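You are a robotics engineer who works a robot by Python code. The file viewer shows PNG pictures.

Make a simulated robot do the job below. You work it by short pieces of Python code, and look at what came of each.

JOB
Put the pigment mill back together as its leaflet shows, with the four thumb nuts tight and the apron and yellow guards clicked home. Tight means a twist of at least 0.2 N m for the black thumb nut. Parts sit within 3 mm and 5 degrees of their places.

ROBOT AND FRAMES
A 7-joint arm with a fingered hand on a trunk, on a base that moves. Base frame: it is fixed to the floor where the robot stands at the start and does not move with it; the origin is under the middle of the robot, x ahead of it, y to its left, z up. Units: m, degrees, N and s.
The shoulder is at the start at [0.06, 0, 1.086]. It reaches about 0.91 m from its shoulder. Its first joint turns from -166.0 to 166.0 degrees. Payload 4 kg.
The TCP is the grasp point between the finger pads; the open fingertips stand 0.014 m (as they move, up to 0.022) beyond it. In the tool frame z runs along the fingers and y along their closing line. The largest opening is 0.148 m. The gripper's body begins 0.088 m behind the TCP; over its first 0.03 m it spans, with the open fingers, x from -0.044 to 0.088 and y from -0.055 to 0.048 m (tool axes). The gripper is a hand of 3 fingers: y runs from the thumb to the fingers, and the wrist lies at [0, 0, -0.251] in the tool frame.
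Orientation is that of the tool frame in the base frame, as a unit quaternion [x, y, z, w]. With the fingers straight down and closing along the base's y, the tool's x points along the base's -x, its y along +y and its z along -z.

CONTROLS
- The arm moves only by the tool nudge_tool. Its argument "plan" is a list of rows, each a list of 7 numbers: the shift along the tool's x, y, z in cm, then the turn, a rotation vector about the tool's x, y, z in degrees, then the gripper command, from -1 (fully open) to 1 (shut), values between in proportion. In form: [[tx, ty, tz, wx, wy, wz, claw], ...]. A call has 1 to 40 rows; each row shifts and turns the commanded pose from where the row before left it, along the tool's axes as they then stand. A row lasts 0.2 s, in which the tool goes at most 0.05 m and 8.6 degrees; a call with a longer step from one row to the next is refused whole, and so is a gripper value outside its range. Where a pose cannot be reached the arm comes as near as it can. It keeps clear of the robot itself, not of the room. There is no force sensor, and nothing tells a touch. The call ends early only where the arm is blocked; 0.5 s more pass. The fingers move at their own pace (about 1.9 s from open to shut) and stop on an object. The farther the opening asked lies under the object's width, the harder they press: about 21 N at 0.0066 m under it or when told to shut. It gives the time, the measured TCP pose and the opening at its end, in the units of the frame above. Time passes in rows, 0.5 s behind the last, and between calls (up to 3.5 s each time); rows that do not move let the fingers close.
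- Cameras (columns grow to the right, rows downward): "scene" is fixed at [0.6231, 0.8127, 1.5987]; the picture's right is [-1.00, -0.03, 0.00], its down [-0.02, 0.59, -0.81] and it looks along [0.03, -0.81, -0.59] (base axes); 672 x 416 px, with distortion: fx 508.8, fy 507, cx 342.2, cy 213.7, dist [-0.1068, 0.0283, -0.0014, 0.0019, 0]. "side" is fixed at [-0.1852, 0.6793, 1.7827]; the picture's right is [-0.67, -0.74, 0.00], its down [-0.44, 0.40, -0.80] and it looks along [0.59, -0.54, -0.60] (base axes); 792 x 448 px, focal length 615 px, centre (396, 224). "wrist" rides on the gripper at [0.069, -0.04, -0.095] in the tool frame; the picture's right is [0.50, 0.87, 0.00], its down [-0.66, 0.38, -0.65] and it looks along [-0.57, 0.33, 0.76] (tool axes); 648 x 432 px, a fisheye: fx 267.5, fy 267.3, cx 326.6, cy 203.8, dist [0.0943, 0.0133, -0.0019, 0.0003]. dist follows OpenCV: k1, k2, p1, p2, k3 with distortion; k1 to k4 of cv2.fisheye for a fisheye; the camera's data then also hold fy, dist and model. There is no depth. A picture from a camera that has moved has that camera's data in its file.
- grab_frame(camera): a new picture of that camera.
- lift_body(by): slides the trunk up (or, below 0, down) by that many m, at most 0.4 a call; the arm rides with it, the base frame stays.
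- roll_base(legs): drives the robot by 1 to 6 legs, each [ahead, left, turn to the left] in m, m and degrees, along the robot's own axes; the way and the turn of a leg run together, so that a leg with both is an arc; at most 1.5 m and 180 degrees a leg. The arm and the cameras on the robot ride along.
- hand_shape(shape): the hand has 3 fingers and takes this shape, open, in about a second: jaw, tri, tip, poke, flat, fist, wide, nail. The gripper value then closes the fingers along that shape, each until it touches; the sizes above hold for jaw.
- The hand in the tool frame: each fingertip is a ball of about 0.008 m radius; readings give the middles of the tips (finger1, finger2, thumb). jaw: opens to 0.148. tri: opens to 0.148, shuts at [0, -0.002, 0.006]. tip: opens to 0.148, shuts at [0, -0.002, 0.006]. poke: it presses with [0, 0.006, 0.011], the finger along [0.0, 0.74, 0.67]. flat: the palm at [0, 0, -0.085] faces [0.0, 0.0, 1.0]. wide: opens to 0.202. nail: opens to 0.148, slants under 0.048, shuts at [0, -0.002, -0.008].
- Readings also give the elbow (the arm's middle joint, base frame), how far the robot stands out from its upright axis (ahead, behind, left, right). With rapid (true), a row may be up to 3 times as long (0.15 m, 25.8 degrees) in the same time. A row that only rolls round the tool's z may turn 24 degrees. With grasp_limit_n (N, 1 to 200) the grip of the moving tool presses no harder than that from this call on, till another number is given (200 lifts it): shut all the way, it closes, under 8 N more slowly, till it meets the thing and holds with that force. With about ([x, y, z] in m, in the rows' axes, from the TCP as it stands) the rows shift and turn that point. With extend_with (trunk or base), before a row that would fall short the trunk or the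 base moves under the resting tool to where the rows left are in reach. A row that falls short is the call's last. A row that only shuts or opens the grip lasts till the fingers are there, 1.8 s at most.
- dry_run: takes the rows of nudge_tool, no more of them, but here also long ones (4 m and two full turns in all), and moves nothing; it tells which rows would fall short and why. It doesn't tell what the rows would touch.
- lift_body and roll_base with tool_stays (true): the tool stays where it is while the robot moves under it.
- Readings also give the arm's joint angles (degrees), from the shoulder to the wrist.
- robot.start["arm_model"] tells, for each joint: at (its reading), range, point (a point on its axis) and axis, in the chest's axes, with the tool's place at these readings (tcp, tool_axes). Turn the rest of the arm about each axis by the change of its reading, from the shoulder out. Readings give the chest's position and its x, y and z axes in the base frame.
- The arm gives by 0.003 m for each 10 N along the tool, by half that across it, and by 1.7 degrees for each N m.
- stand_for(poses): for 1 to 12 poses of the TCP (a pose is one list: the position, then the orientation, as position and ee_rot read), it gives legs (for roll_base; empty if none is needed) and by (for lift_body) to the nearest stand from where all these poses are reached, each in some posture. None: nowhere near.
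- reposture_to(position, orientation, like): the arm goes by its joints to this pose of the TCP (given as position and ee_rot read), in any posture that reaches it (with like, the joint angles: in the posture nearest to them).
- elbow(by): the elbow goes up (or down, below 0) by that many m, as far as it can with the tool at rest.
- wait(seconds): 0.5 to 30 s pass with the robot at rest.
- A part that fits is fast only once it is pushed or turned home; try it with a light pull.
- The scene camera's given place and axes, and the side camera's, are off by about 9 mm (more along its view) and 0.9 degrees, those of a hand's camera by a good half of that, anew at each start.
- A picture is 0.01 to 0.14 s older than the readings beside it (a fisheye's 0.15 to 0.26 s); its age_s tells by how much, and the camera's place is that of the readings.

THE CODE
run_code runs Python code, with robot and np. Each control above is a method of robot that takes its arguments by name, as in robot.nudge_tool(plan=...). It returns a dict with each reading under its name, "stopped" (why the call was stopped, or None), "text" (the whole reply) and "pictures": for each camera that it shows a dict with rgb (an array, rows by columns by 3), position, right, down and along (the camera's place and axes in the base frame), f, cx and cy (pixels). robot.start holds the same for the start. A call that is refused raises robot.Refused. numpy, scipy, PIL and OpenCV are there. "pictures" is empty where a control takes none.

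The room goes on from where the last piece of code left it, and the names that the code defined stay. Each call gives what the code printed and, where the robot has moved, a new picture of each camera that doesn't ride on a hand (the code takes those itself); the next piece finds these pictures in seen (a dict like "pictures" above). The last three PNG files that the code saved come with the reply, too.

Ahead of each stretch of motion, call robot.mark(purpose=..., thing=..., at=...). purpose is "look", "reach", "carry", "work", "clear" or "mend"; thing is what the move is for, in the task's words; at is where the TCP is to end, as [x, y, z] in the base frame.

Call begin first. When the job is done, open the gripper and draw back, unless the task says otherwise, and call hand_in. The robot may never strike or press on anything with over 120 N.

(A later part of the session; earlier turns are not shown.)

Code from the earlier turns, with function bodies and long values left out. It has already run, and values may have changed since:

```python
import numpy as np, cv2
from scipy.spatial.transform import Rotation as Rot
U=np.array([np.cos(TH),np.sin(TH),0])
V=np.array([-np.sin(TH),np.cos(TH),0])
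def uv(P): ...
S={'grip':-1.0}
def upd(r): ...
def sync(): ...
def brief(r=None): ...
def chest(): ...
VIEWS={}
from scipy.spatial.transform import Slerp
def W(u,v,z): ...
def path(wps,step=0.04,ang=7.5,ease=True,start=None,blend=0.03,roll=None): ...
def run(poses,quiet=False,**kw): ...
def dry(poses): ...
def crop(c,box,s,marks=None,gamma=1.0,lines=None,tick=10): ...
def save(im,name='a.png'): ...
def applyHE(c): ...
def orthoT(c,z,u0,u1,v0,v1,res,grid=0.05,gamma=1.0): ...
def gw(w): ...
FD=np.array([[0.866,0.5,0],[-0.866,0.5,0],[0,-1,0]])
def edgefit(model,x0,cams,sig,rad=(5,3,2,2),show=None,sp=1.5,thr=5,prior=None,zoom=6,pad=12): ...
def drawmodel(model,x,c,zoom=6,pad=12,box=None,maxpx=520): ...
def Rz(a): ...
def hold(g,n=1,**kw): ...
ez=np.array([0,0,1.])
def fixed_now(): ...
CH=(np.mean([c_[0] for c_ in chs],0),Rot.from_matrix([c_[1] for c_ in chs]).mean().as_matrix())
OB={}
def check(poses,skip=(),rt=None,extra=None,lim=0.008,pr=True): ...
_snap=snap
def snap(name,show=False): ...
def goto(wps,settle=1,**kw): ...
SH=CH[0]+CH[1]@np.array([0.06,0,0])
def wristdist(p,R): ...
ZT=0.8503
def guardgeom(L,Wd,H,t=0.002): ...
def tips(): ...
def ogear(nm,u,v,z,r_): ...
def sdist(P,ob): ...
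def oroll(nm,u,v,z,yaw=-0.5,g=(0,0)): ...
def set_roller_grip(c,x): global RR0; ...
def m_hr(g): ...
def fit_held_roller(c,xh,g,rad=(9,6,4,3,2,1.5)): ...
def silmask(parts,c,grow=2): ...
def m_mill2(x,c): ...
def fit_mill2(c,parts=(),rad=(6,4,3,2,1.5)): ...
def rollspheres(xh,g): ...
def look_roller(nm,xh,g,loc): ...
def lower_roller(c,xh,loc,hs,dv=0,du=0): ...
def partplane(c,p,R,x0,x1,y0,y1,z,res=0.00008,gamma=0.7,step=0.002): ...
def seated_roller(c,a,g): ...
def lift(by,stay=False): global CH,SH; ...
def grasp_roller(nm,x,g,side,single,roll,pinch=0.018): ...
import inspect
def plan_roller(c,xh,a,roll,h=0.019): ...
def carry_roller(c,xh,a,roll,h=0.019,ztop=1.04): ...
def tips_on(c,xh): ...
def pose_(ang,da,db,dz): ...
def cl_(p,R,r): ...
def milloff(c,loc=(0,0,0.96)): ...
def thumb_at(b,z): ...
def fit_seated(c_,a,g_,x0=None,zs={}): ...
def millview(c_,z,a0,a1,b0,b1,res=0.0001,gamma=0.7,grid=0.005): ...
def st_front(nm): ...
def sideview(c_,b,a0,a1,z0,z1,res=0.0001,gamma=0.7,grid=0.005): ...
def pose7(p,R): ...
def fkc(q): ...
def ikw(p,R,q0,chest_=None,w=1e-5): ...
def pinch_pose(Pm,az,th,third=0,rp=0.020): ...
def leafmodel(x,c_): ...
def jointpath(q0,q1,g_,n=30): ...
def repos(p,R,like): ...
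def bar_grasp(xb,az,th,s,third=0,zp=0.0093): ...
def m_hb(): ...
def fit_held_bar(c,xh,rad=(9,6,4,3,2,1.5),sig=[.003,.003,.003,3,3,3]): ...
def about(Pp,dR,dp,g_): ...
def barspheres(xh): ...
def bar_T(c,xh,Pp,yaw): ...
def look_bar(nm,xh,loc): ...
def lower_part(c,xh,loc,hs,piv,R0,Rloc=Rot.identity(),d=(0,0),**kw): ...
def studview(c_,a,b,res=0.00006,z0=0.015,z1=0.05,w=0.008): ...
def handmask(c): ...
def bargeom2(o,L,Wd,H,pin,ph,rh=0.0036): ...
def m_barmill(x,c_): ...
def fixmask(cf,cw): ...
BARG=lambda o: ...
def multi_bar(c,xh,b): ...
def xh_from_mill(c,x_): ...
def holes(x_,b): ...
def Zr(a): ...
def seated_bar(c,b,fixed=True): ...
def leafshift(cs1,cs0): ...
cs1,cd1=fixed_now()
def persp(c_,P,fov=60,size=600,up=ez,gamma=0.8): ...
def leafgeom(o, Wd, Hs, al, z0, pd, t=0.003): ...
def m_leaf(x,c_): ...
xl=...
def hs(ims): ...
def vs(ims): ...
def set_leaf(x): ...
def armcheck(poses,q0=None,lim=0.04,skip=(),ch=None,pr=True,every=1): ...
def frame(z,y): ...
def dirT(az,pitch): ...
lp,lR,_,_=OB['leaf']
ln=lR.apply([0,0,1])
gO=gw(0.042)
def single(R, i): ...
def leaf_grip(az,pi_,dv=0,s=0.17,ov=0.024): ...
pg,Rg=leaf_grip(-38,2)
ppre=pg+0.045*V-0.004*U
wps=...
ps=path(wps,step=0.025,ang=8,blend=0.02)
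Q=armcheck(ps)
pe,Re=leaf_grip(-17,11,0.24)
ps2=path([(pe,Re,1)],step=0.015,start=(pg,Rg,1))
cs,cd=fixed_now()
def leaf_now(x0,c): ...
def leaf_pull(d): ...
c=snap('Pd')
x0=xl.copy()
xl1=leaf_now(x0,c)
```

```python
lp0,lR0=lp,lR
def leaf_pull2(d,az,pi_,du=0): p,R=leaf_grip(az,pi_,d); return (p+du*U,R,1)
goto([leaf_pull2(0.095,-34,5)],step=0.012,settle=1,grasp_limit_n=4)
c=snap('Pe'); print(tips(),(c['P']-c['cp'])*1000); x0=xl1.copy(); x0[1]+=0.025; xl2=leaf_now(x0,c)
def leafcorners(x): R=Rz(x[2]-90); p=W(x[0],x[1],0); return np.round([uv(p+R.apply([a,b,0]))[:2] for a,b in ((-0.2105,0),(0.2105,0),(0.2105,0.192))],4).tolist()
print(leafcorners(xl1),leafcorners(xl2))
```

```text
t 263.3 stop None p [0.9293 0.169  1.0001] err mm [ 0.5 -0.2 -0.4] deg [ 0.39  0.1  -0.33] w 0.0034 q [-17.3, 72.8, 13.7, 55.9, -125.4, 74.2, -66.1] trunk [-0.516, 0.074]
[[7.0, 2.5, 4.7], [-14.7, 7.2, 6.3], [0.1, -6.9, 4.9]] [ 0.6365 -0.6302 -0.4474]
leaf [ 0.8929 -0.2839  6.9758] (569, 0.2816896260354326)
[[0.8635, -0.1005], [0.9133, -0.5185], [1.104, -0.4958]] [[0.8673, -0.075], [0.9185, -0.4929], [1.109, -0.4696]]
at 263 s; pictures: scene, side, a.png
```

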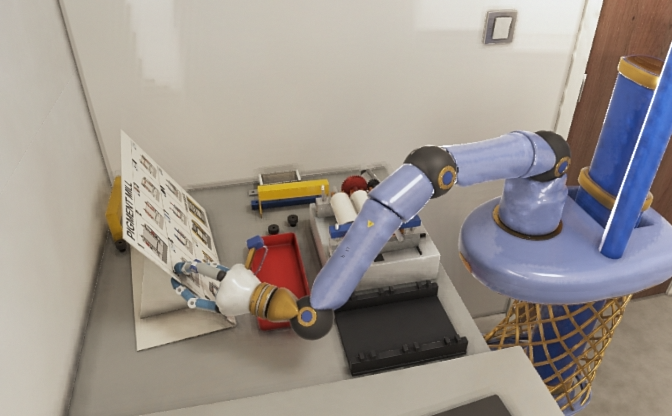

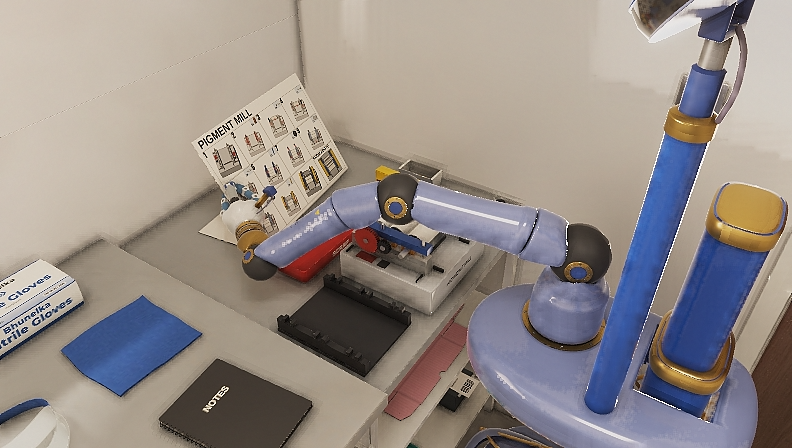

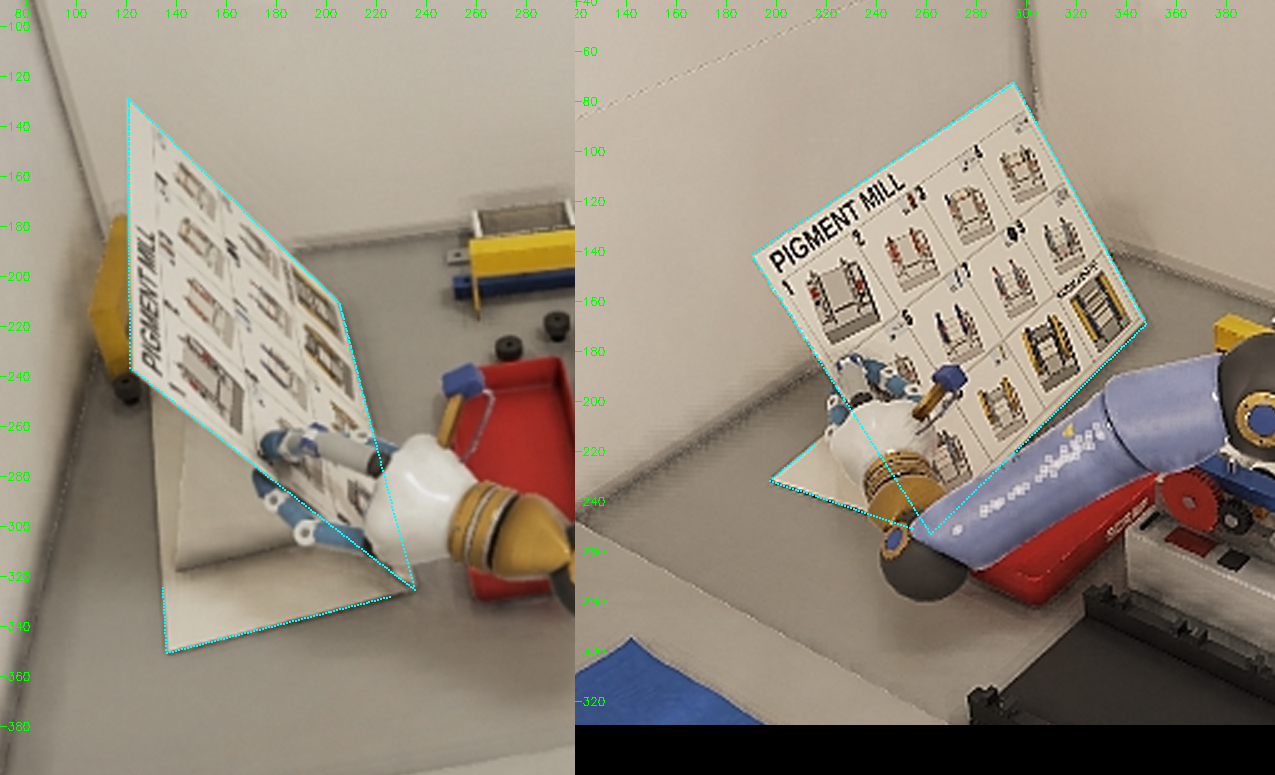

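```python
A1=leaf_pull2(0.145,-28,8,0.016); A2=leaf_pull2(0.195,-20,11,0.026); A3=leaf_pull2(0.245,-16,11,-0.002)
print([round(wristdist(p,R),3) for p,R,_ in (A1,A2,A3)]); ps=path([A1,A2,A3],step=0.014,blend=0.02); armcheck(ps,skip=('leaf','plate','gusset')); t=dry(ps)
goto([A1],step=0.013,settle=1)
c=snap('Pf'); print(tips(),(c['P']-c['cp'])*1000); x0=xl2.copy(); x0[1]+=0.05; x0[2]-=2.5; x0[0]+=0.006; xl3=leaf_now(x0,c); print(leafcorners(xl3))
```

```text
[np.float64(0.633), np.float64(0.64), np.float64(0.628)]
arm clearance {'bench': (20, 12)} ik err mm 0.0 q end [ -28.   77.    8.   51. -134.   69.  -79.]
dry: every row is in reach
fingertips at the last pose, as now bent (base frame): [[0.891, 0.304, 1.002], [0.896, 0.319, 0.986], [0.891, 0.315, 1.005]]
t 265.0 stop None p [0.9303 0.2215 1.0016] err mm [-0.3  0.5  1.4] deg [ 0.05 -0.55 -0.58] w 0.0046 q [-21.6, 77.8, 10.6, 47.2, -127.9, 70.7, -72.4] trunk [-0.516, 0.074]
[[6.8, 4.7, 4.6], [-15.6, 6.6, 6.6], [-0.3, -5.4, 5.5]] [-0.7877 -0.1094  1.4519]
leaf [ 0.9032 -0.2333  5.8756] (539, 0.20835208029042143)
[[0.8816, -0.0239], [0.9247, -0.4426], [1.1157, -0.423]]
at 265 s; pictures: scene, side, a.png
```

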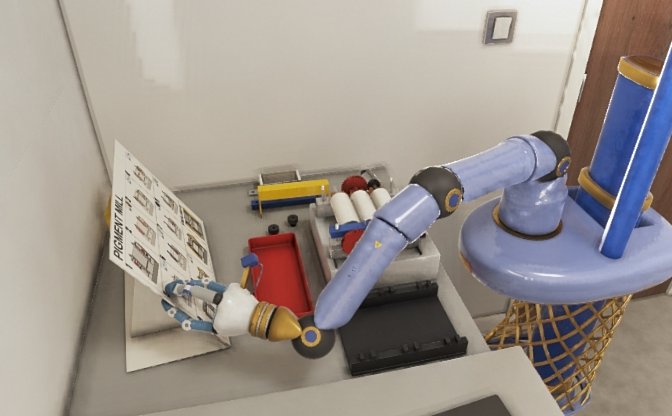

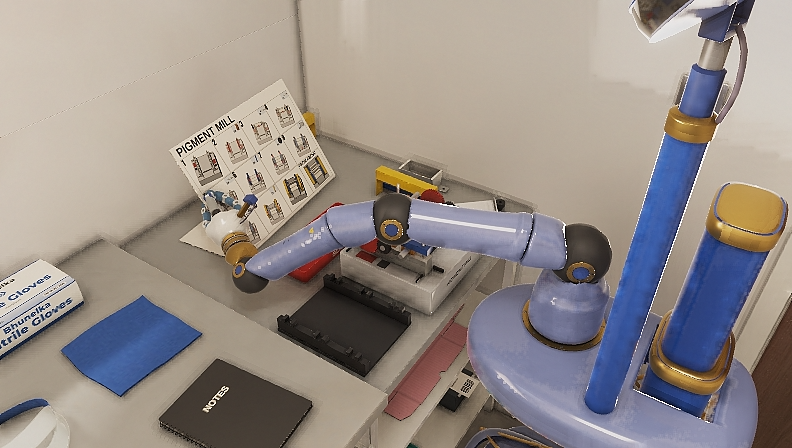

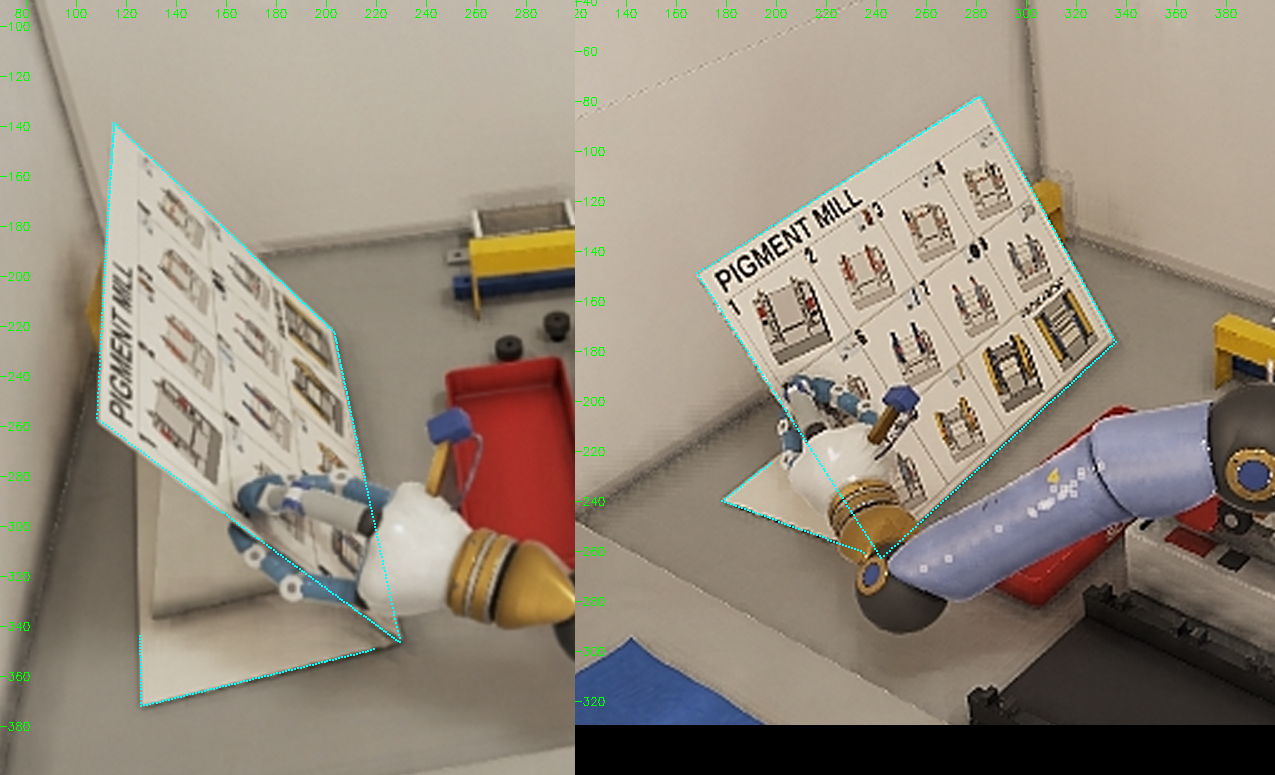

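```python
robot.mark(purpose='clear',thing='leaflet stand',at=list(W(0.84,0.0,1.03)))
hold(gw(0.04),1,grasp_limit_n=200,quiet=True)
Rpush=single(frame(dirT(3,-5),ez),1)
Rm=Slerp([0,1],Rot.concatenate([S['cR'],Rpush]))(0.6); print(np.degrees((S['cR'].inv()*Rpush).magnitude()))
wps=[(S['cp']+0.04*V-0.004*U,S['cR'],gw(0.045)),(S['cp']+0.04*V-0.075*U+0.015*ez,Slerp([0,1],Rot.concatenate([S['cR'],Rm]))(0.4),gw(0.05)),(W(0.88,-0.08,1.04),Rm,gw(0.06))]
ps=path(wps,step=0.03,ang=8,blend=0.02); check(path(wps,step=0.006,ang=3,blend=0.02),lim=0.02); armcheck(ps); t=dry(ps)
```

```text
48.58276278535854
clearance mm {'leaf': (1.0, 0)}
arm clearance {'bench': (36, 1)} ik err mm 0.0 q end [ -15.   48.    4.  100. -151.   65.  -64.]
dry: every row is in reach
fingertips at the last pose, as now bent (base frame): [[0.878, 0.134, 1.047], [0.876, 0.167, 1.012], [0.872, 0.18, 1.059]]
at 266 s; pictures: scene, side
```

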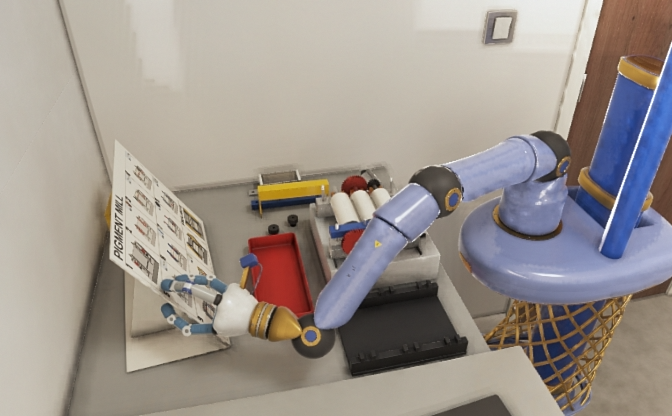

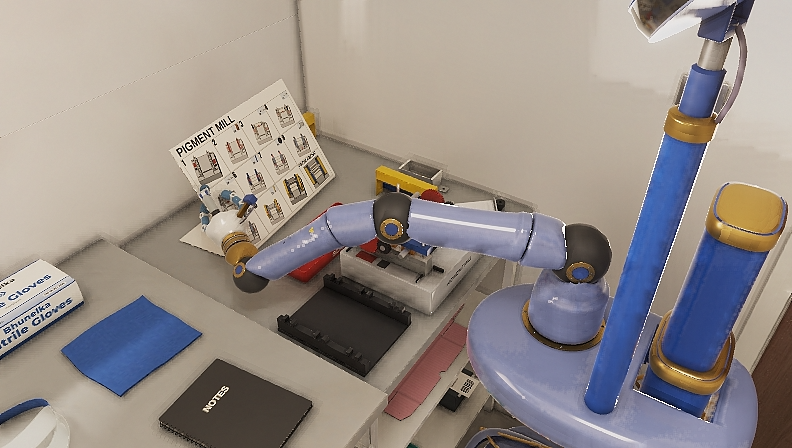

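```python
chN=(CH[0]-0.073*V,CH[1])
def roll_to(z,top,i=2):   # tool frame with finger i pointing along 'top'
    return single(frame(z,-top),i)
tests={'push':(W(0.985,-0.46,0.995),roll_to(dirT(3,-5),-ez,1)),'push0':(W(0.985,-0.46,0.995),roll_to(dirT(3,-5),-ez,0)),'pushT':(W(0.985,-0.46,0.995),roll_to(dirT(3,-5),-ez,2)),
 'gpick':(W(0.615,-0.431,0.917),roll_to(dirT(-3,-10),ez,2)),'nut':(W(0.98,-0.40,0.945),roll_to(dirT(8,-18),ez,2)),'nut2':(W(0.63,-0.42,0.945),roll_to(dirT(0,-18),ez,2)),
 'crook':(W(0.995,-0.42,0.925),roll_to(dirT(8,-28),V,2)),'crook2':(W(0.72,-0.43,0.93),roll_to(dirT(0,-28),V,2))}
for k,(p,R) in tests.items():
    out=[]
    for q0 in ([20,55,0,70,0,-40,100.],[20,55,0,70,0,-40,-100.],[20,55,0,70,140,40,0.]):
        q,e,_=ikw(p,R,np.array(q0),chN,w=3e-5); out.append((np.round(q).astype(int).tolist(),round(e*1000,1)))
    print(k,out)
```

```text
push [([26, 66, 10, 63, -41, -36, 143], np.float64(0.1)), ([-6, 81, -61, 63, -13, -54, -172], np.float64(0.0)), ([16, 66, -10, 63, 145, 42, -25], np.float64(0.0))]
push0 [([52, 98, 91, 63, 8, -9, 135], np.float64(0.0)), ([19, 65, -4, 63, -37, -41, -88], np.float64(0.0)), ([37, 70, 34, 63, 133, 28, 67], np.float64(0.1))]
pushT [([5, 69, -31, 63, -27, -48, 48], np.float64(0.0)), ([52, 94, 84, 63, -11, -9, -79], np.float64(0.1)), ([-3, 76, -51, 63, 162, 52, -119], np.float64(0.1))]
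gpick [([59, 50, 20, 144, -38, -79, 161], np.float64(0.0)), ([6, 54, -31, 144, -25, -102, -163], np.float64(0.0)), ([39, 47, 0, 144, 145, 89, -6], np.float64(0.0))]
nut [([45, 80, 62, 65, 0, -6, 115], np.float64(0.0)), ([5, 66, -22, 65, -46, -38, -127], np.float64(0.0)), ([23, 64, 12, 65, 125, 25, 33], np.float64(0.0))]
nut2 [([56, 35, 21, 144, -35, -63, 171], np.float64(0.0)), ([15, 35, -22, 144, -36, -77, -168], np.float64(0.0)), ([34, 33, -2, 144, 144, 71, 3], np.float64(0.0))]
crook [([16, 69, -3, 51, -88, -23, 172], np.float64(2.2)), ([-4, 81, -59, 50, -51, -45, -172], np.float64(0.0)), ([8, 71, -22, 50, 104, 31, -3], np.float64(0.0))]
crook2 [([29, 34, 2, 126, -35, -45, 102], np.float64(0.0)), ([-34, 104, -92, 126, -17, -95, -172], np.float64(0.0)), ([6, 37, -24, 126, 142, 53, -63], np.float64(0.0))]
at 266 s; pictures: none, as the robot has not moved
```

```python
wps=[(S['cp']+0.04*V-0.004*U,S['cR'],gw(0.045)),(S['cp']+0.04*V-0.10*U+0.03*ez,S['cR'],gw(0.06))]
ps=path(wps,step=0.03,ang=8,blend=0.02); check(path(wps,step=0.006,ang=3,blend=0.02),lim=0.02); Q=armcheck(ps); qa=Q[-1]
def pose_of(q,ch=None):
    ch=ch or CH; Rc=Rot.from_matrix(ch[1]); t,R,_=fkc(q); return Rc.apply(t)+ch[0],Rc*R
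def jcheck(q0,q1,g_,ch=None,n=25,lim=0.06,extra=None,skip=()):
    ch=ch or CH; Rc=Rot.from_matrix(ch[1]); out=[]; best={}
    for f in np.linspace(0,1,n):
        t,R,pts=fkc(q0+(q1-q0)*f); out.append((Rc.apply(t)+ch[0],Rc*R,g_)); pts=Rc.apply(pts)+ch[0]
        P=np.vstack([np.linspace(pts[1],pts[3],8),np.linspace(pts[3],pts[5],10)]); r_=np.r_[np.full(8,0.05),np.full(10,0.042)]
        for k,o in OB.items(): best[k]=min(best.get(k,9),(sdist(P,o)-r_).min())
    check(out,lim=lim,extra=extra,skip=skip); print('arm',{k:round(v*1000) for k,v in best.items() if v<lim}); P=np.array([o[0] for o in out]); d=(P[-1]-P[0]); d/=np.linalg.norm(d)
    print('off line',round(np.linalg.norm(np.cross(P-P[0],d),axis=1).max(),3),'sink',round(min(P[0,2],P[-1,2])-P[:,2].min(),3),np.round(uv(P[::4]),2).tolist())
lp,lR,_,_=OB['leaf']; Pedge=lp+lR.apply([0.2105,0.115,-0.003]); print(uv(Pedge))
Rpush=roll_to(dirT(3,-5),-ez,1); rP=0.04; tipP=FD[1]*rP+[0,0,0.006]
p_pre=Pedge-0.022*V+0.003*U-Rpush.apply(tipP); p_pre0=p_pre-0.07*U+0.02*ez
qb,e,_=ikw(p_pre0,Rpush,np.array([16,60,-5,70,145,42,-25.]),chN,w=3e-5); print(np.round(qb),e)
qm=np.array([2,33,0,88,-10,14,-50.]); pm,Rm=pose_of(qm); print(uv(pm),uv(Rm.apply([0,0,1])))
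jcheck(qa,qm,gw(0.06)); jcheck(qm,qb,gw(0.064),chN)
```

```text
clearance mm {'leaf': (1.0, 0)}
arm clearance {'bench': (36, 1)} ik err mm 0.0 q end [ -26.   62.   13.   77. -125.   85.  -64.]
[ 0.984  -0.4365  0.9513]
[ 18.  54.  -8.  86. 146.  52. -33.] 8.614136211697192e-06
[ 0.8633 -0.2251  1.0322] [ 0.7073 -0.0658 -0.7038]
clearance mm {'table': (45.1, 14), 'trayN': (41.9, 13), 'trayF': (27.1, 12), 'trayL': (47.3, 8), 'cheekL': (55.7, 17), 'studFL': (52.0, 17), 'leaf': (54.8, 5), 'barLs': (41.5, 17)}
arm {}
off line 0.113 sink 0.103 [[0.86, 0.0, 1.03], [0.86, -0.09, 0.99], [0.84, -0.14, 0.95], [0.82, -0.17, 0.93], [0.82, -0.18, 0.93], [0.84, -0.19, 0.97], [0.86, -0.23, 1.03]]
clearance mm {'table': (58.5, 10), 'trayF': (26.4, 11), 'trayR': (28.0, 9), 'guard1': (41.0, 22), 'leaf': (52.4, 21)}
arm {}
off line 0.096 sink 0.071 [[0.86, -0.3, 1.03], [0.84, -0.31, 0.98], [0.83, -0.3, 0.95], [0.84, -0.29, 0.94], [0.87, -0.31, 0.96], [0.9, -0.36, 0.99], [0.91, -0.46, 1.01]]
at 266 s; pictures: none, as the robot has not moved
```

```python
def jp_pts(q0,q1,ch,n=14):
    Rc=Rot.from_matrix(ch[1]); return np.array([Rc.apply(fkc(q0+(q1-q0)*f)[0])+ch[0] for f in np.linspace(0,1,n)])
res=[]
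for q2 in (25,32,40):
    for q4 in (65,75,88):
        for q5 in (-30,0):
            for q6 in (-12,-25,8):
                qm=np.array([-2,q2,0,q4,q5,q6,-50.]); A=jp_pts(qa,qm,CH); B=jp_pts(qm,qb,chN)
                ln_=sum(np.linalg.norm(np.diff(X,axis=0),axis=1).sum() for X in (A,B)); sink=max(min(A[0,2],A[-1,2])-A[:,2].min(),min(B[0,2],B[-1,2])-B[:,2].min())
                cl=min(sdist(np.vstack([A,B]),OB['leaf']).min(),9); res.append((round(ln_,2),round(sink,3),round(cl,3),qm.tolist(),np.round(uv(A[-1]),2).tolist()))
for r_ in sorted([r_ for r_ in res if r_[1]<0.025 and r_[2]>0.07])[:8]: print(r_)
```

```text
(np.float64(0.84), np.float64(0.007), np.float64(0.081), [-2.0, 25.0, 0.0, 75.0, -30.0, 8.0, -50.0], [0.92, -0.18, 1.28])
(np.float64(0.87), np.float64(0.011), np.float64(0.075), [-2.0, 32.0, 0.0, 65.0, -30.0, 8.0, -50.0], [0.95, -0.18, 1.28])
(np.float64(0.98), np.float64(0.0), np.float64(0.081), [-2.0, 25.0, 0.0, 65.0, -30.0, 8.0, -50.0], [0.92, -0.18, 1.38])
(np.float64(0.98), np.float64(0.014), np.float64(0.082), [-2.0, 25.0, 0.0, 65.0, 0.0, 8.0, -50.0], [0.92, -0.16, 1.37])
(np.float64(0.98), np.float64(0.019), np.float64(0.077), [-2.0, 25.0, 0.0, 75.0, -30.0, -12.0, -50.0], [0.92, -0.14, 1.35])
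(np.float64(1.13), np.float64(0.004), np.float64(0.077), [-2.0, 25.0, 0.0, 65.0, -30.0, -12.0, -50.0], [0.92, -0.14, 1.45])
(np.float64(1.15), np.float64(0.024), np.float64(0.078), [-2.0, 25.0, 0.0, 65.0, 0.0, -12.0, -50.0], [0.92, -0.16, 1.46])
at 266 s; pictures: none, as the robot has not moved
```

```python
qm=np.array([-2,20,0,83,-30,8,-50.]); pm,Rm=pose_of(qm); print(uv(pm)); jcheck(qa,qm,gw(0.06)); jcheck(qm,qb,gw(0.064),chN)
```

```text
[ 0.8844 -0.1833  1.2628]
clearance mm {}
arm {}
off line 0.102 sink 0.005 [[0.86, 0.0, 1.03], [0.87, -0.07, 1.03], [0.87, -0.11, 1.03], [0.87, -0.14, 1.04], [0.87, -0.15, 1.08], [0.88, -0.16, 1.16], [0.88, -0.18, 1.26]]
clearance mm {'guard1': (42.6, 24), 'leaf': (56.3, 22)}
arm {}
off line 0.136 sink 0.006 [[0.88, -0.26, 1.26], [0.88, -0.29, 1.16], [0.86, -0.3, 1.07], [0.86, -0.29, 1.02], [0.88, -0.3, 1.01], [0.91, -0.35, 1.01], [0.91, -0.46, 1.01]]
at 266 s; pictures: none, as the robot has not moved
```

```python
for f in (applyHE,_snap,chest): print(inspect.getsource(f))
run(ps,quiet=True)
robot.mark(purpose='reach',thing='leaflet stand (right edge)',at=list(p_pre))
if repos(pm,Rm,qm):
    r=upd(robot.roll_base(legs=[[0.0,-0.073,0.0]])); print(r['text']); sync()
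```

```text
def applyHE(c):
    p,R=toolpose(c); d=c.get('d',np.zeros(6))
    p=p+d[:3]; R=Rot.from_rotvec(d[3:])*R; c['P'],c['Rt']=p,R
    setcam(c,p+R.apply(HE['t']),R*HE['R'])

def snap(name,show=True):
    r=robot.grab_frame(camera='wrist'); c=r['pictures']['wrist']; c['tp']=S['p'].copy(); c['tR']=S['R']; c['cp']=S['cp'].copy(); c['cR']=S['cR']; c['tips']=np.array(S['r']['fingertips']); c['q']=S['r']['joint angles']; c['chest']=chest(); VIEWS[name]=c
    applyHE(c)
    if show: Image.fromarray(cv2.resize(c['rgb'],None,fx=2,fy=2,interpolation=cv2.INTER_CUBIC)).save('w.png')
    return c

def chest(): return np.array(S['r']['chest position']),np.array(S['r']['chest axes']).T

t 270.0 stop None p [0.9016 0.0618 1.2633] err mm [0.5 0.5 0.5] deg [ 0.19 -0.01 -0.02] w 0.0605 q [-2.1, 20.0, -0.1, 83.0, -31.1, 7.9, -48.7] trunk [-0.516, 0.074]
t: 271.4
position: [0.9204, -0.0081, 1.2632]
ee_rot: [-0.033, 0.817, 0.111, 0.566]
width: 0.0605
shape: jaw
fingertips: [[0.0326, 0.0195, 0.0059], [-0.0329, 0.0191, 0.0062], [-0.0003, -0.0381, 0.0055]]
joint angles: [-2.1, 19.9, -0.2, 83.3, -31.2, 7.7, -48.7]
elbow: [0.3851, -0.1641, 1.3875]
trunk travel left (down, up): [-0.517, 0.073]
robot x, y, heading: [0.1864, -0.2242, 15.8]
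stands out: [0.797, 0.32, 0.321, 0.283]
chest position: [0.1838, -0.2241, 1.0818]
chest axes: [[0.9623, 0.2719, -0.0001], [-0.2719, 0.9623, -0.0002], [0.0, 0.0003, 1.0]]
at 271 s; pictures: scene, side
```

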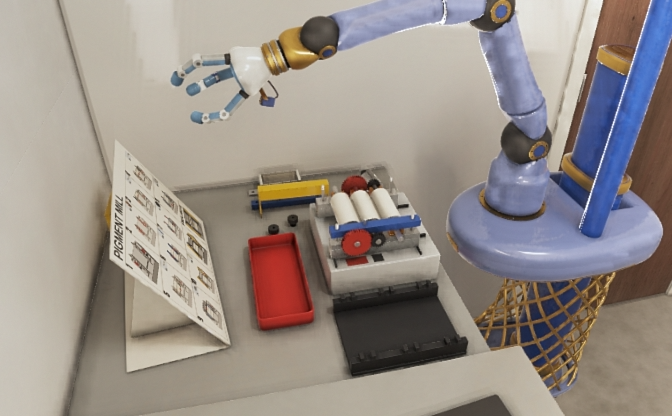

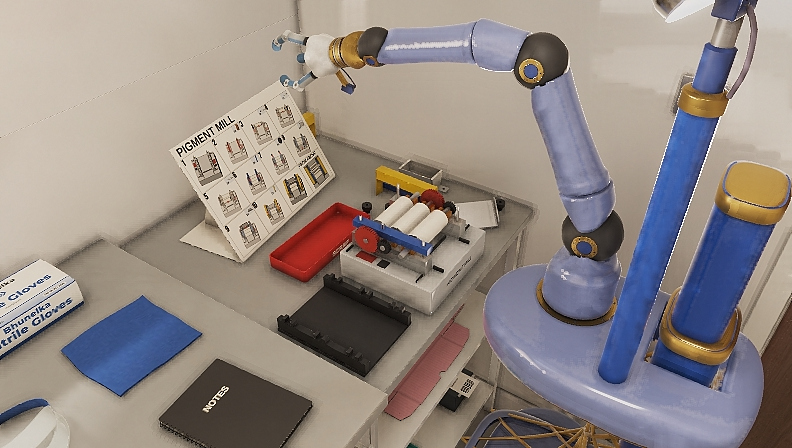

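```python
CHL=[chest()]
def setCH():
    global CH,SH
    p=np.mean([a for a,b in CHL],0); R=Rot.concatenate([Rot.from_matrix(b) for a,b in CHL]).mean(); yaw=R.as_euler('zyx')[0]
    CH=(p,Rot.from_euler('z',yaw).as_matrix()); SH=CH[0]+CH[1]@np.array([0.06,0,0])
_upd=upd
def upd(r):
    _upd(r)
    if 'chest position' in r and len(CHL)<40 and np.linalg.norm(np.array(r['chest position'])-CHL[0][0])<0.004: CHL.append(chest()); setCH()
    return r
def lift(by,stay=False):
    global CHL
    r=_upd(robot.lift_body(by=by,tool_stays=stay))
    if not stay: S['cp']=S['cp']+by*ez
    CHL=[(a+by*ez,b) for a,b in CHL[-12:]]; setCH(); brief(); print(r['chest position'],CH[0])
setCH(); print(CH,uv(SH))
c=snap('Pg'); xl3=leaf_now(xl3,c); lp,lR,_,_=OB['leaf']; Pedge=lp+lR.apply([0.2105,0.115,-0.003]); print(uv(Pedge))
p_pre=Pedge-0.022*V+0.003*U-Rpush.apply(tipP); p_pre0=p_pre-0.07*U+0.02*ez
qb,e,_=ikw(p_pre0,Rpush,qb,w=3e-5); jcheck(np.array(S['r']['joint angles']),qb,gw(0.064))
repos(p_pre0,Rpush,qb)
p_end=p_pre+0.022*V+0.115*V-0.04*U
wps=[(p_pre,Rpush,gw(0.064)),(p_pre+0.02*V,Rpush,gw(0.064))]
check(path(wps,step=0.005),lim=0.02); armcheck(path(wps+[(p_end,Rpush,gw(0.064))],step=0.02),skip=('leaf',)); t=dry(path(wps+[(p_end,Rpush,gw(0.064))],step=0.02))
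c=snap('Ph'); save(crop(c,(0,0,648,432),2),'b.png')
```

```text
(array([ 0.1838, -0.2241,  1.0818]), array([[ 0.9623, -0.2719,  0.    ],
       [ 0.2719,  0.9623,  0.    ],
       [ 0.    ,  0.    ,  1.    ]])) [ 0.1768 -0.2651  1.0818]
leaf [ 0.9029 -0.2333  5.9439] (600, 0.23855438713767635)
[ 0.984  -0.4365  0.9513]
clearance mm {'guard1': (42.5, 24), 'leaf': (56.3, 22)}
arm {}
off line 0.137 sink 0.008 [[0.88, -0.26, 1.26], [0.88, -0.3, 1.16], [0.86, -0.3, 1.07], [0.86, -0.29, 1.02], [0.88, -0.3, 1.0], [0.91, -0.35, 1.01], [0.91, -0.46, 1.01]]
t 275.1 stop None p [ 1.0048 -0.1953  1.0118] err mm [0.6 0.5 0.1] deg [-0.    0.12  0.23] w 0.0605 q [18.4, 53.3, -7.1, 85.9, 145.9, 51.4, -33.3] trunk [-0.517, 0.073]
clearance mm {'leaf': (-7.6, 18)}
arm clearance {'cheekR': (27, 11), 'studFR': (11, 11), 'guard1': (39, 5)} ik err mm 0.9 q end [ 25.  58.  25.  87. 164.  44. -71.]
dry: every row is in reach
fingertips at the last pose, as now bent (base frame): [[1.014, -0.084, 1.01], [0.999, -0.055, 0.953], [0.993, -0.022, 1.01]]
at 275 s; pictures: scene, side, a.png, b.png
```

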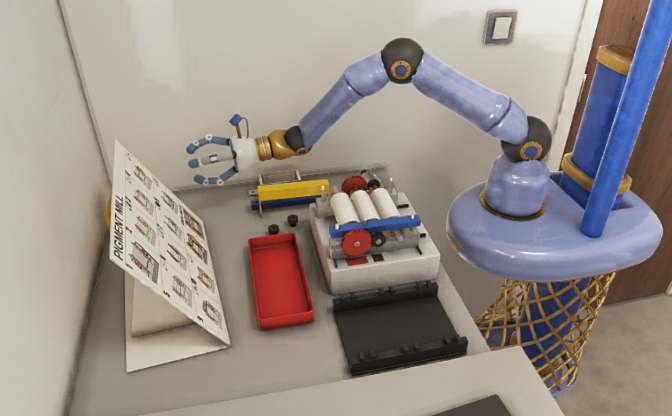

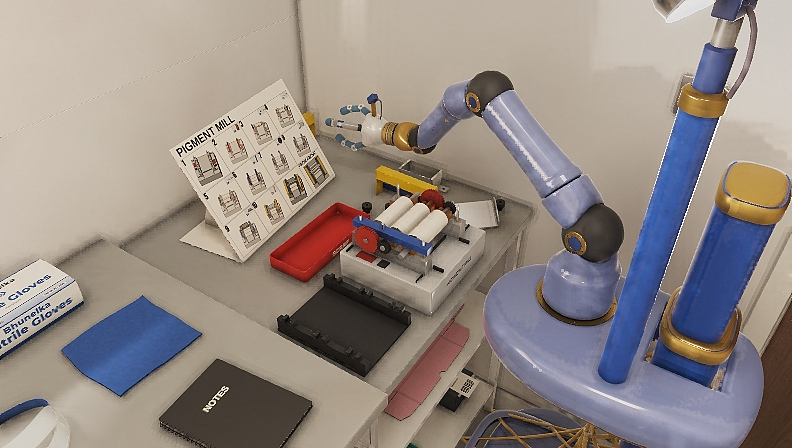

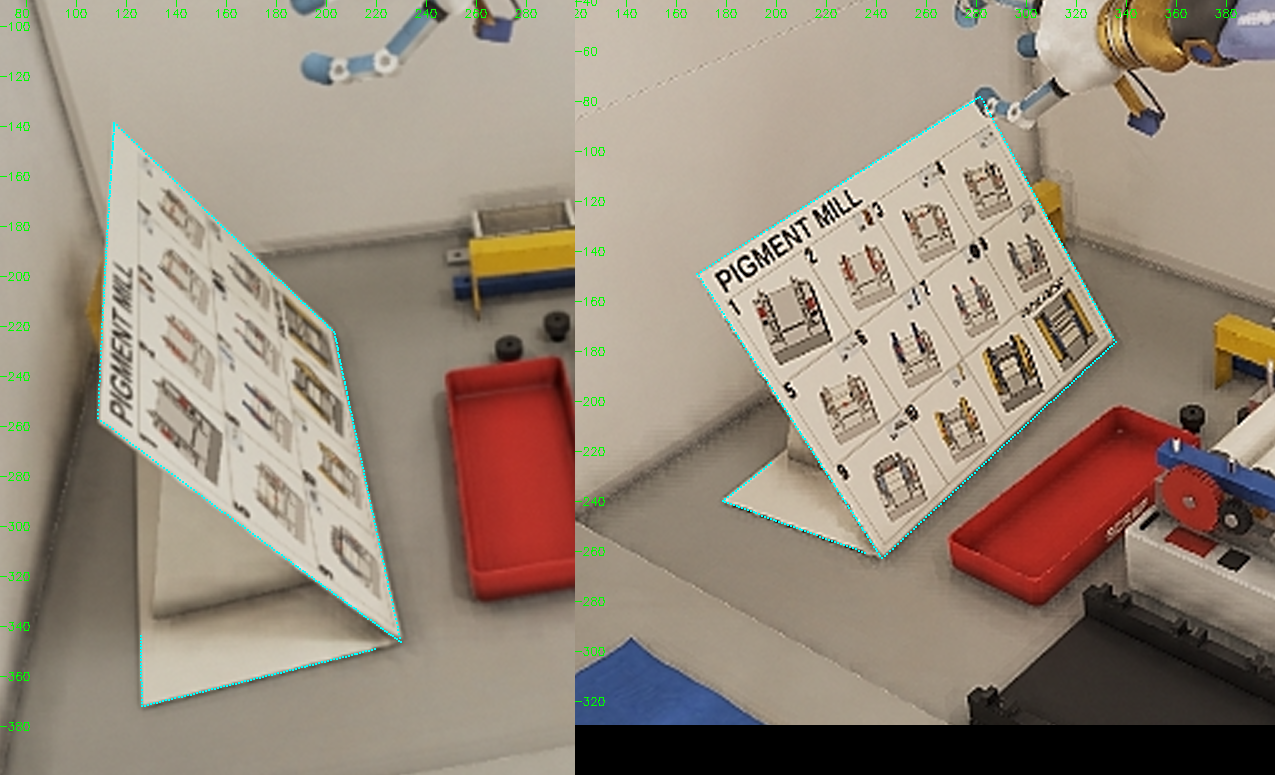

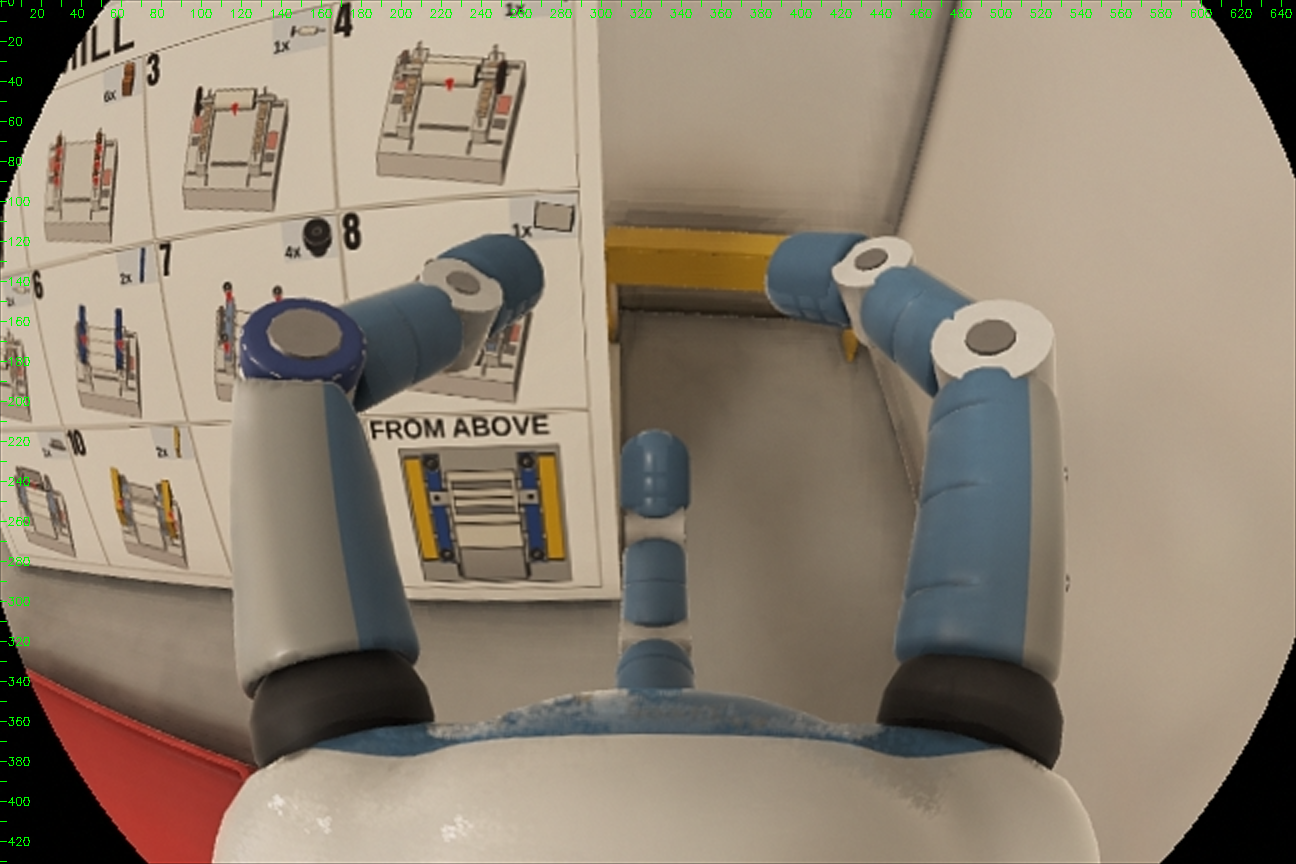

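```python
def tip_pose(Pt,az,pi_): R=roll_to(dirT(az,pi_),-ez,1); return (Pt-R.apply(tipP),R,gw(0.064))
T0=Pedge+0.003*U
wa=[tip_pose(T0-0.022*V,3,-5),tip_pose(T0-0.009*V,3,-5)]; wb=[tip_pose(T0+0.04*V-0.021*U,8,-7),tip_pose(T0+0.11*V-0.04*U,15,-10)]
ps=path(wa,step=0.022,blend=0.01); ps2=path(wb,step=0.014,blend=0.02,start=wa[-1]); armcheck(ps+ps2,skip=('leaf',)); check(ps2,skip=('leaf','plate','gusset'),lim=0.03); t=dry(ps+ps2)
if 'every row' in t:
    run(ps,quiet=True); robot.mark(purpose='carry',thing='leaflet stand (aside for a while)',at=list(wb[-1][0])); run(ps2+[ps2[-1]]*2)
    c=snap('Pi'); x0=xl3.copy(); x0[1]+=0.118; x0[2]=-2; x0[0]=0.895
    best=None
    cs,cd=fixed_now(); fixmask(cs,c); fixmask(cd,c)
    for yw_ in (-8,-5,-2,1,4):
        x0[2]=yw_; x0[0]=0.885-0.21*np.sin(np.radians(yw_)); x_,sd=edgefit(m_leaf,x0,[cs,cd],[.01,.01,3,0,0,0,0,0],rad=(9,6,4,3,2),sp=3); print(x_[:3],edgefit.q)
        if best is None or edgefit.q[0]/(edgefit.q[1]+.1)>best[0]: best=(edgefit.q[0]/(edgefit.q[1]+.1),x_)
    xl4=leaf_now(best[1],c); print(leafcorners(xl4)); save(crop(c,(0,0,648,432),2),'b.png')
```

```text
arm clearance {'guard1': (39, 4)} ik err mm 0.0 q end [ 11.  55.  -4.  81. 138.  45. -29.]
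clearance mm {}
dry: every row is in reach
fingertips at the last pose, as now bent (base frame): [[1.026, -0.083, 1.009], [1.0, -0.06, 0.953], [0.992, -0.026, 1.009]]
t 279.0 stop None p [ 1.0014 -0.0607  0.9926] err mm [ 0.6 -1.4  0.8] deg [ 0.08 -0.12 -0.15] w 0.0647 q [11.2, 55.2, -3.3, 81.1, 138.6, 44.7, -30.0] trunk [-0.517, 0.073]
[ 0.9114 -0.108  -7.9838] (239, 0.396924938936704)
[ 0.892  -0.1123 -2.2929] (352, 0.4294518861577033)
[ 0.8854 -0.1111 -0.5792] (406, 0.2775417160400669)
[ 0.8854 -0.1111 -0.5782] (406, 0.27523249670318684)
[ 0.8801 -0.118   1.6187] (365, 0.42200089034966937)
leaf [ 0.8851 -0.1106 -0.5579] (629, 0.30992283596816067)
[[0.8871, 0.0999], [0.883, -0.3211], [1.075, -0.323]]
at 279 s; pictures: scene, side, a.png, b.png
```

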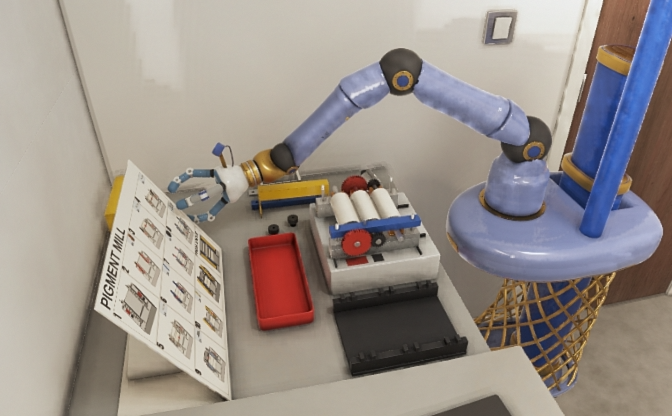

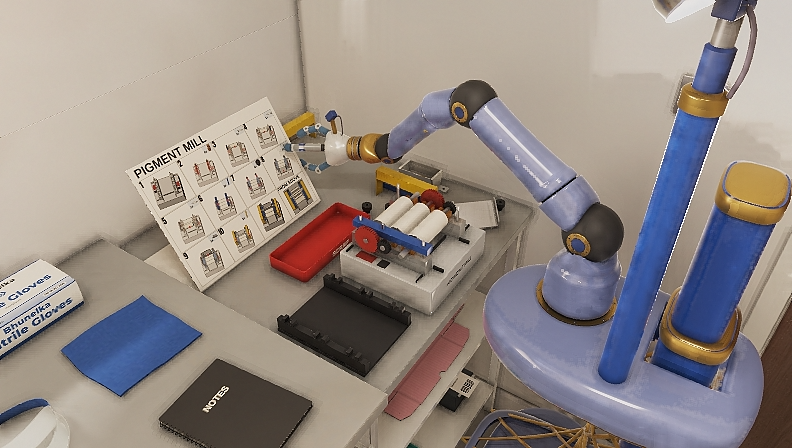

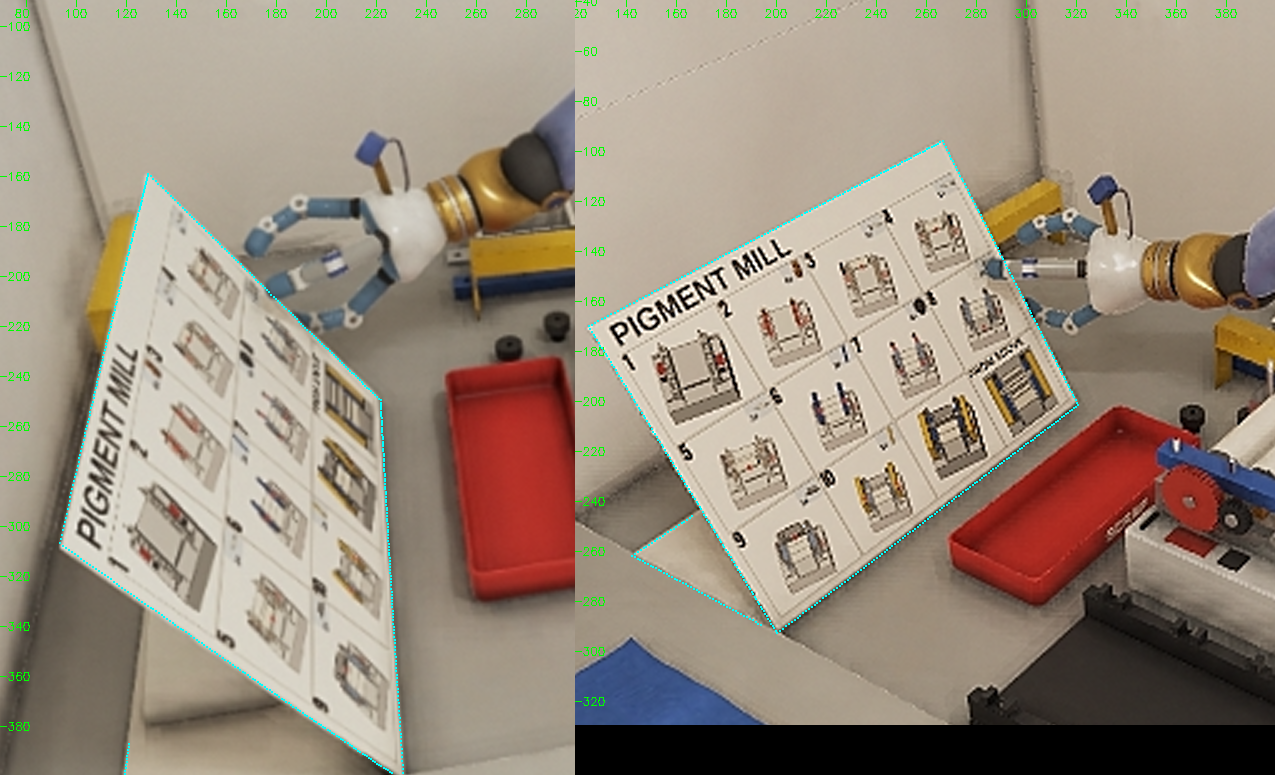

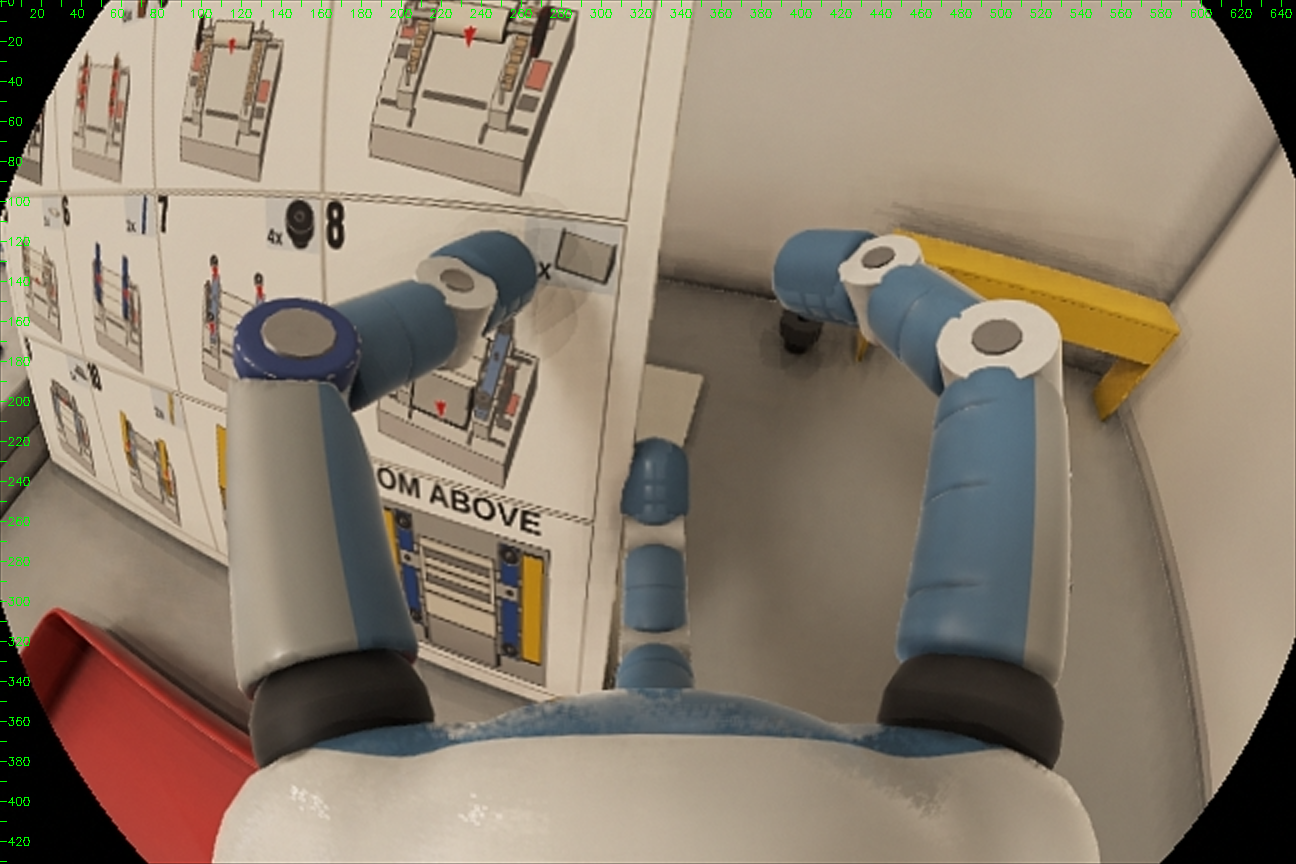

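```python
def guardgeom2(L=0.178,Wd=0.027,H=0.082,sk=0.028,t=0.002):
    E,Bx=guardgeom(L,Wd,H,t)
    for y in (-Wd/2,Wd/2): E.append((np.array([-L/2+0.004,y,H-sk]),np.array([L/2-0.004,y,H-sk])))
    for s in (-1,1): E.append((np.array([s*L/2,-Wd/2,0]),np.array([s*L/2,Wd/2,0])))
    Bx[0]=((-L/2,-Wd/2,H-sk),(L/2,Wd/2,H)); return E,Bx
def m_guard2(x,c_): return [(*guardgeom2(*x[3:7]),W(x[0],x[1],ZT),Rz(x[2]))]
xg1,sd=edgefit(m_guard2,[0.6929,-0.4352,-2.9,0.178,0.027,0.082,0.028],[VIEWS[n] for n in ('B6a','R2m','R2t','B4d')]+[cs,cd],[.003,.003,1,.002,.001,.002,.003],rad=(5,3,2,1.5),sp=2); print(xg1,sd,edgefit.q)
xg2,sd=edgefit(m_guard2,[1.13,-0.508,90,*xg1[3:]],[VIEWS['Pi'],VIEWS['Ph']],[.006,.006,3,0,0,0,0],rad=(8,5,3,2,1.5),sp=2); print(xg2,sd,edgefit.q)
save(hs([drawmodel(m_guard2,xg2,VIEWS['Pi'],4,box=(370,90,610,230),maxpx=960),drawmodel(m_guard2,xg1,VIEWS['B6a'],2,box=(480,60,648,360),maxpx=600)]),'a.png')
save(orthoT(VIEWS['Pi'],ZT,0.85,1.2,-0.65,-0.28,0.0004),'b.png')
```

```text
[ 0.6894 -0.4351 -2.5761  0.1736  0.0265  0.0838  0.0274] [0.0001 0.     0.0345 0.0003 0.0001 0.0001 0.0001] (1193, 0.27383746944688686)
[ 1.1237 -0.5028 90.0486  0.1736  0.0265  0.0838  0.0274] [0.0002 0.0002 0.1466 0.     0.     0.     0.    ] (324, 0.3730608999211972)
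at 279 s; pictures: a.png, b.png
```

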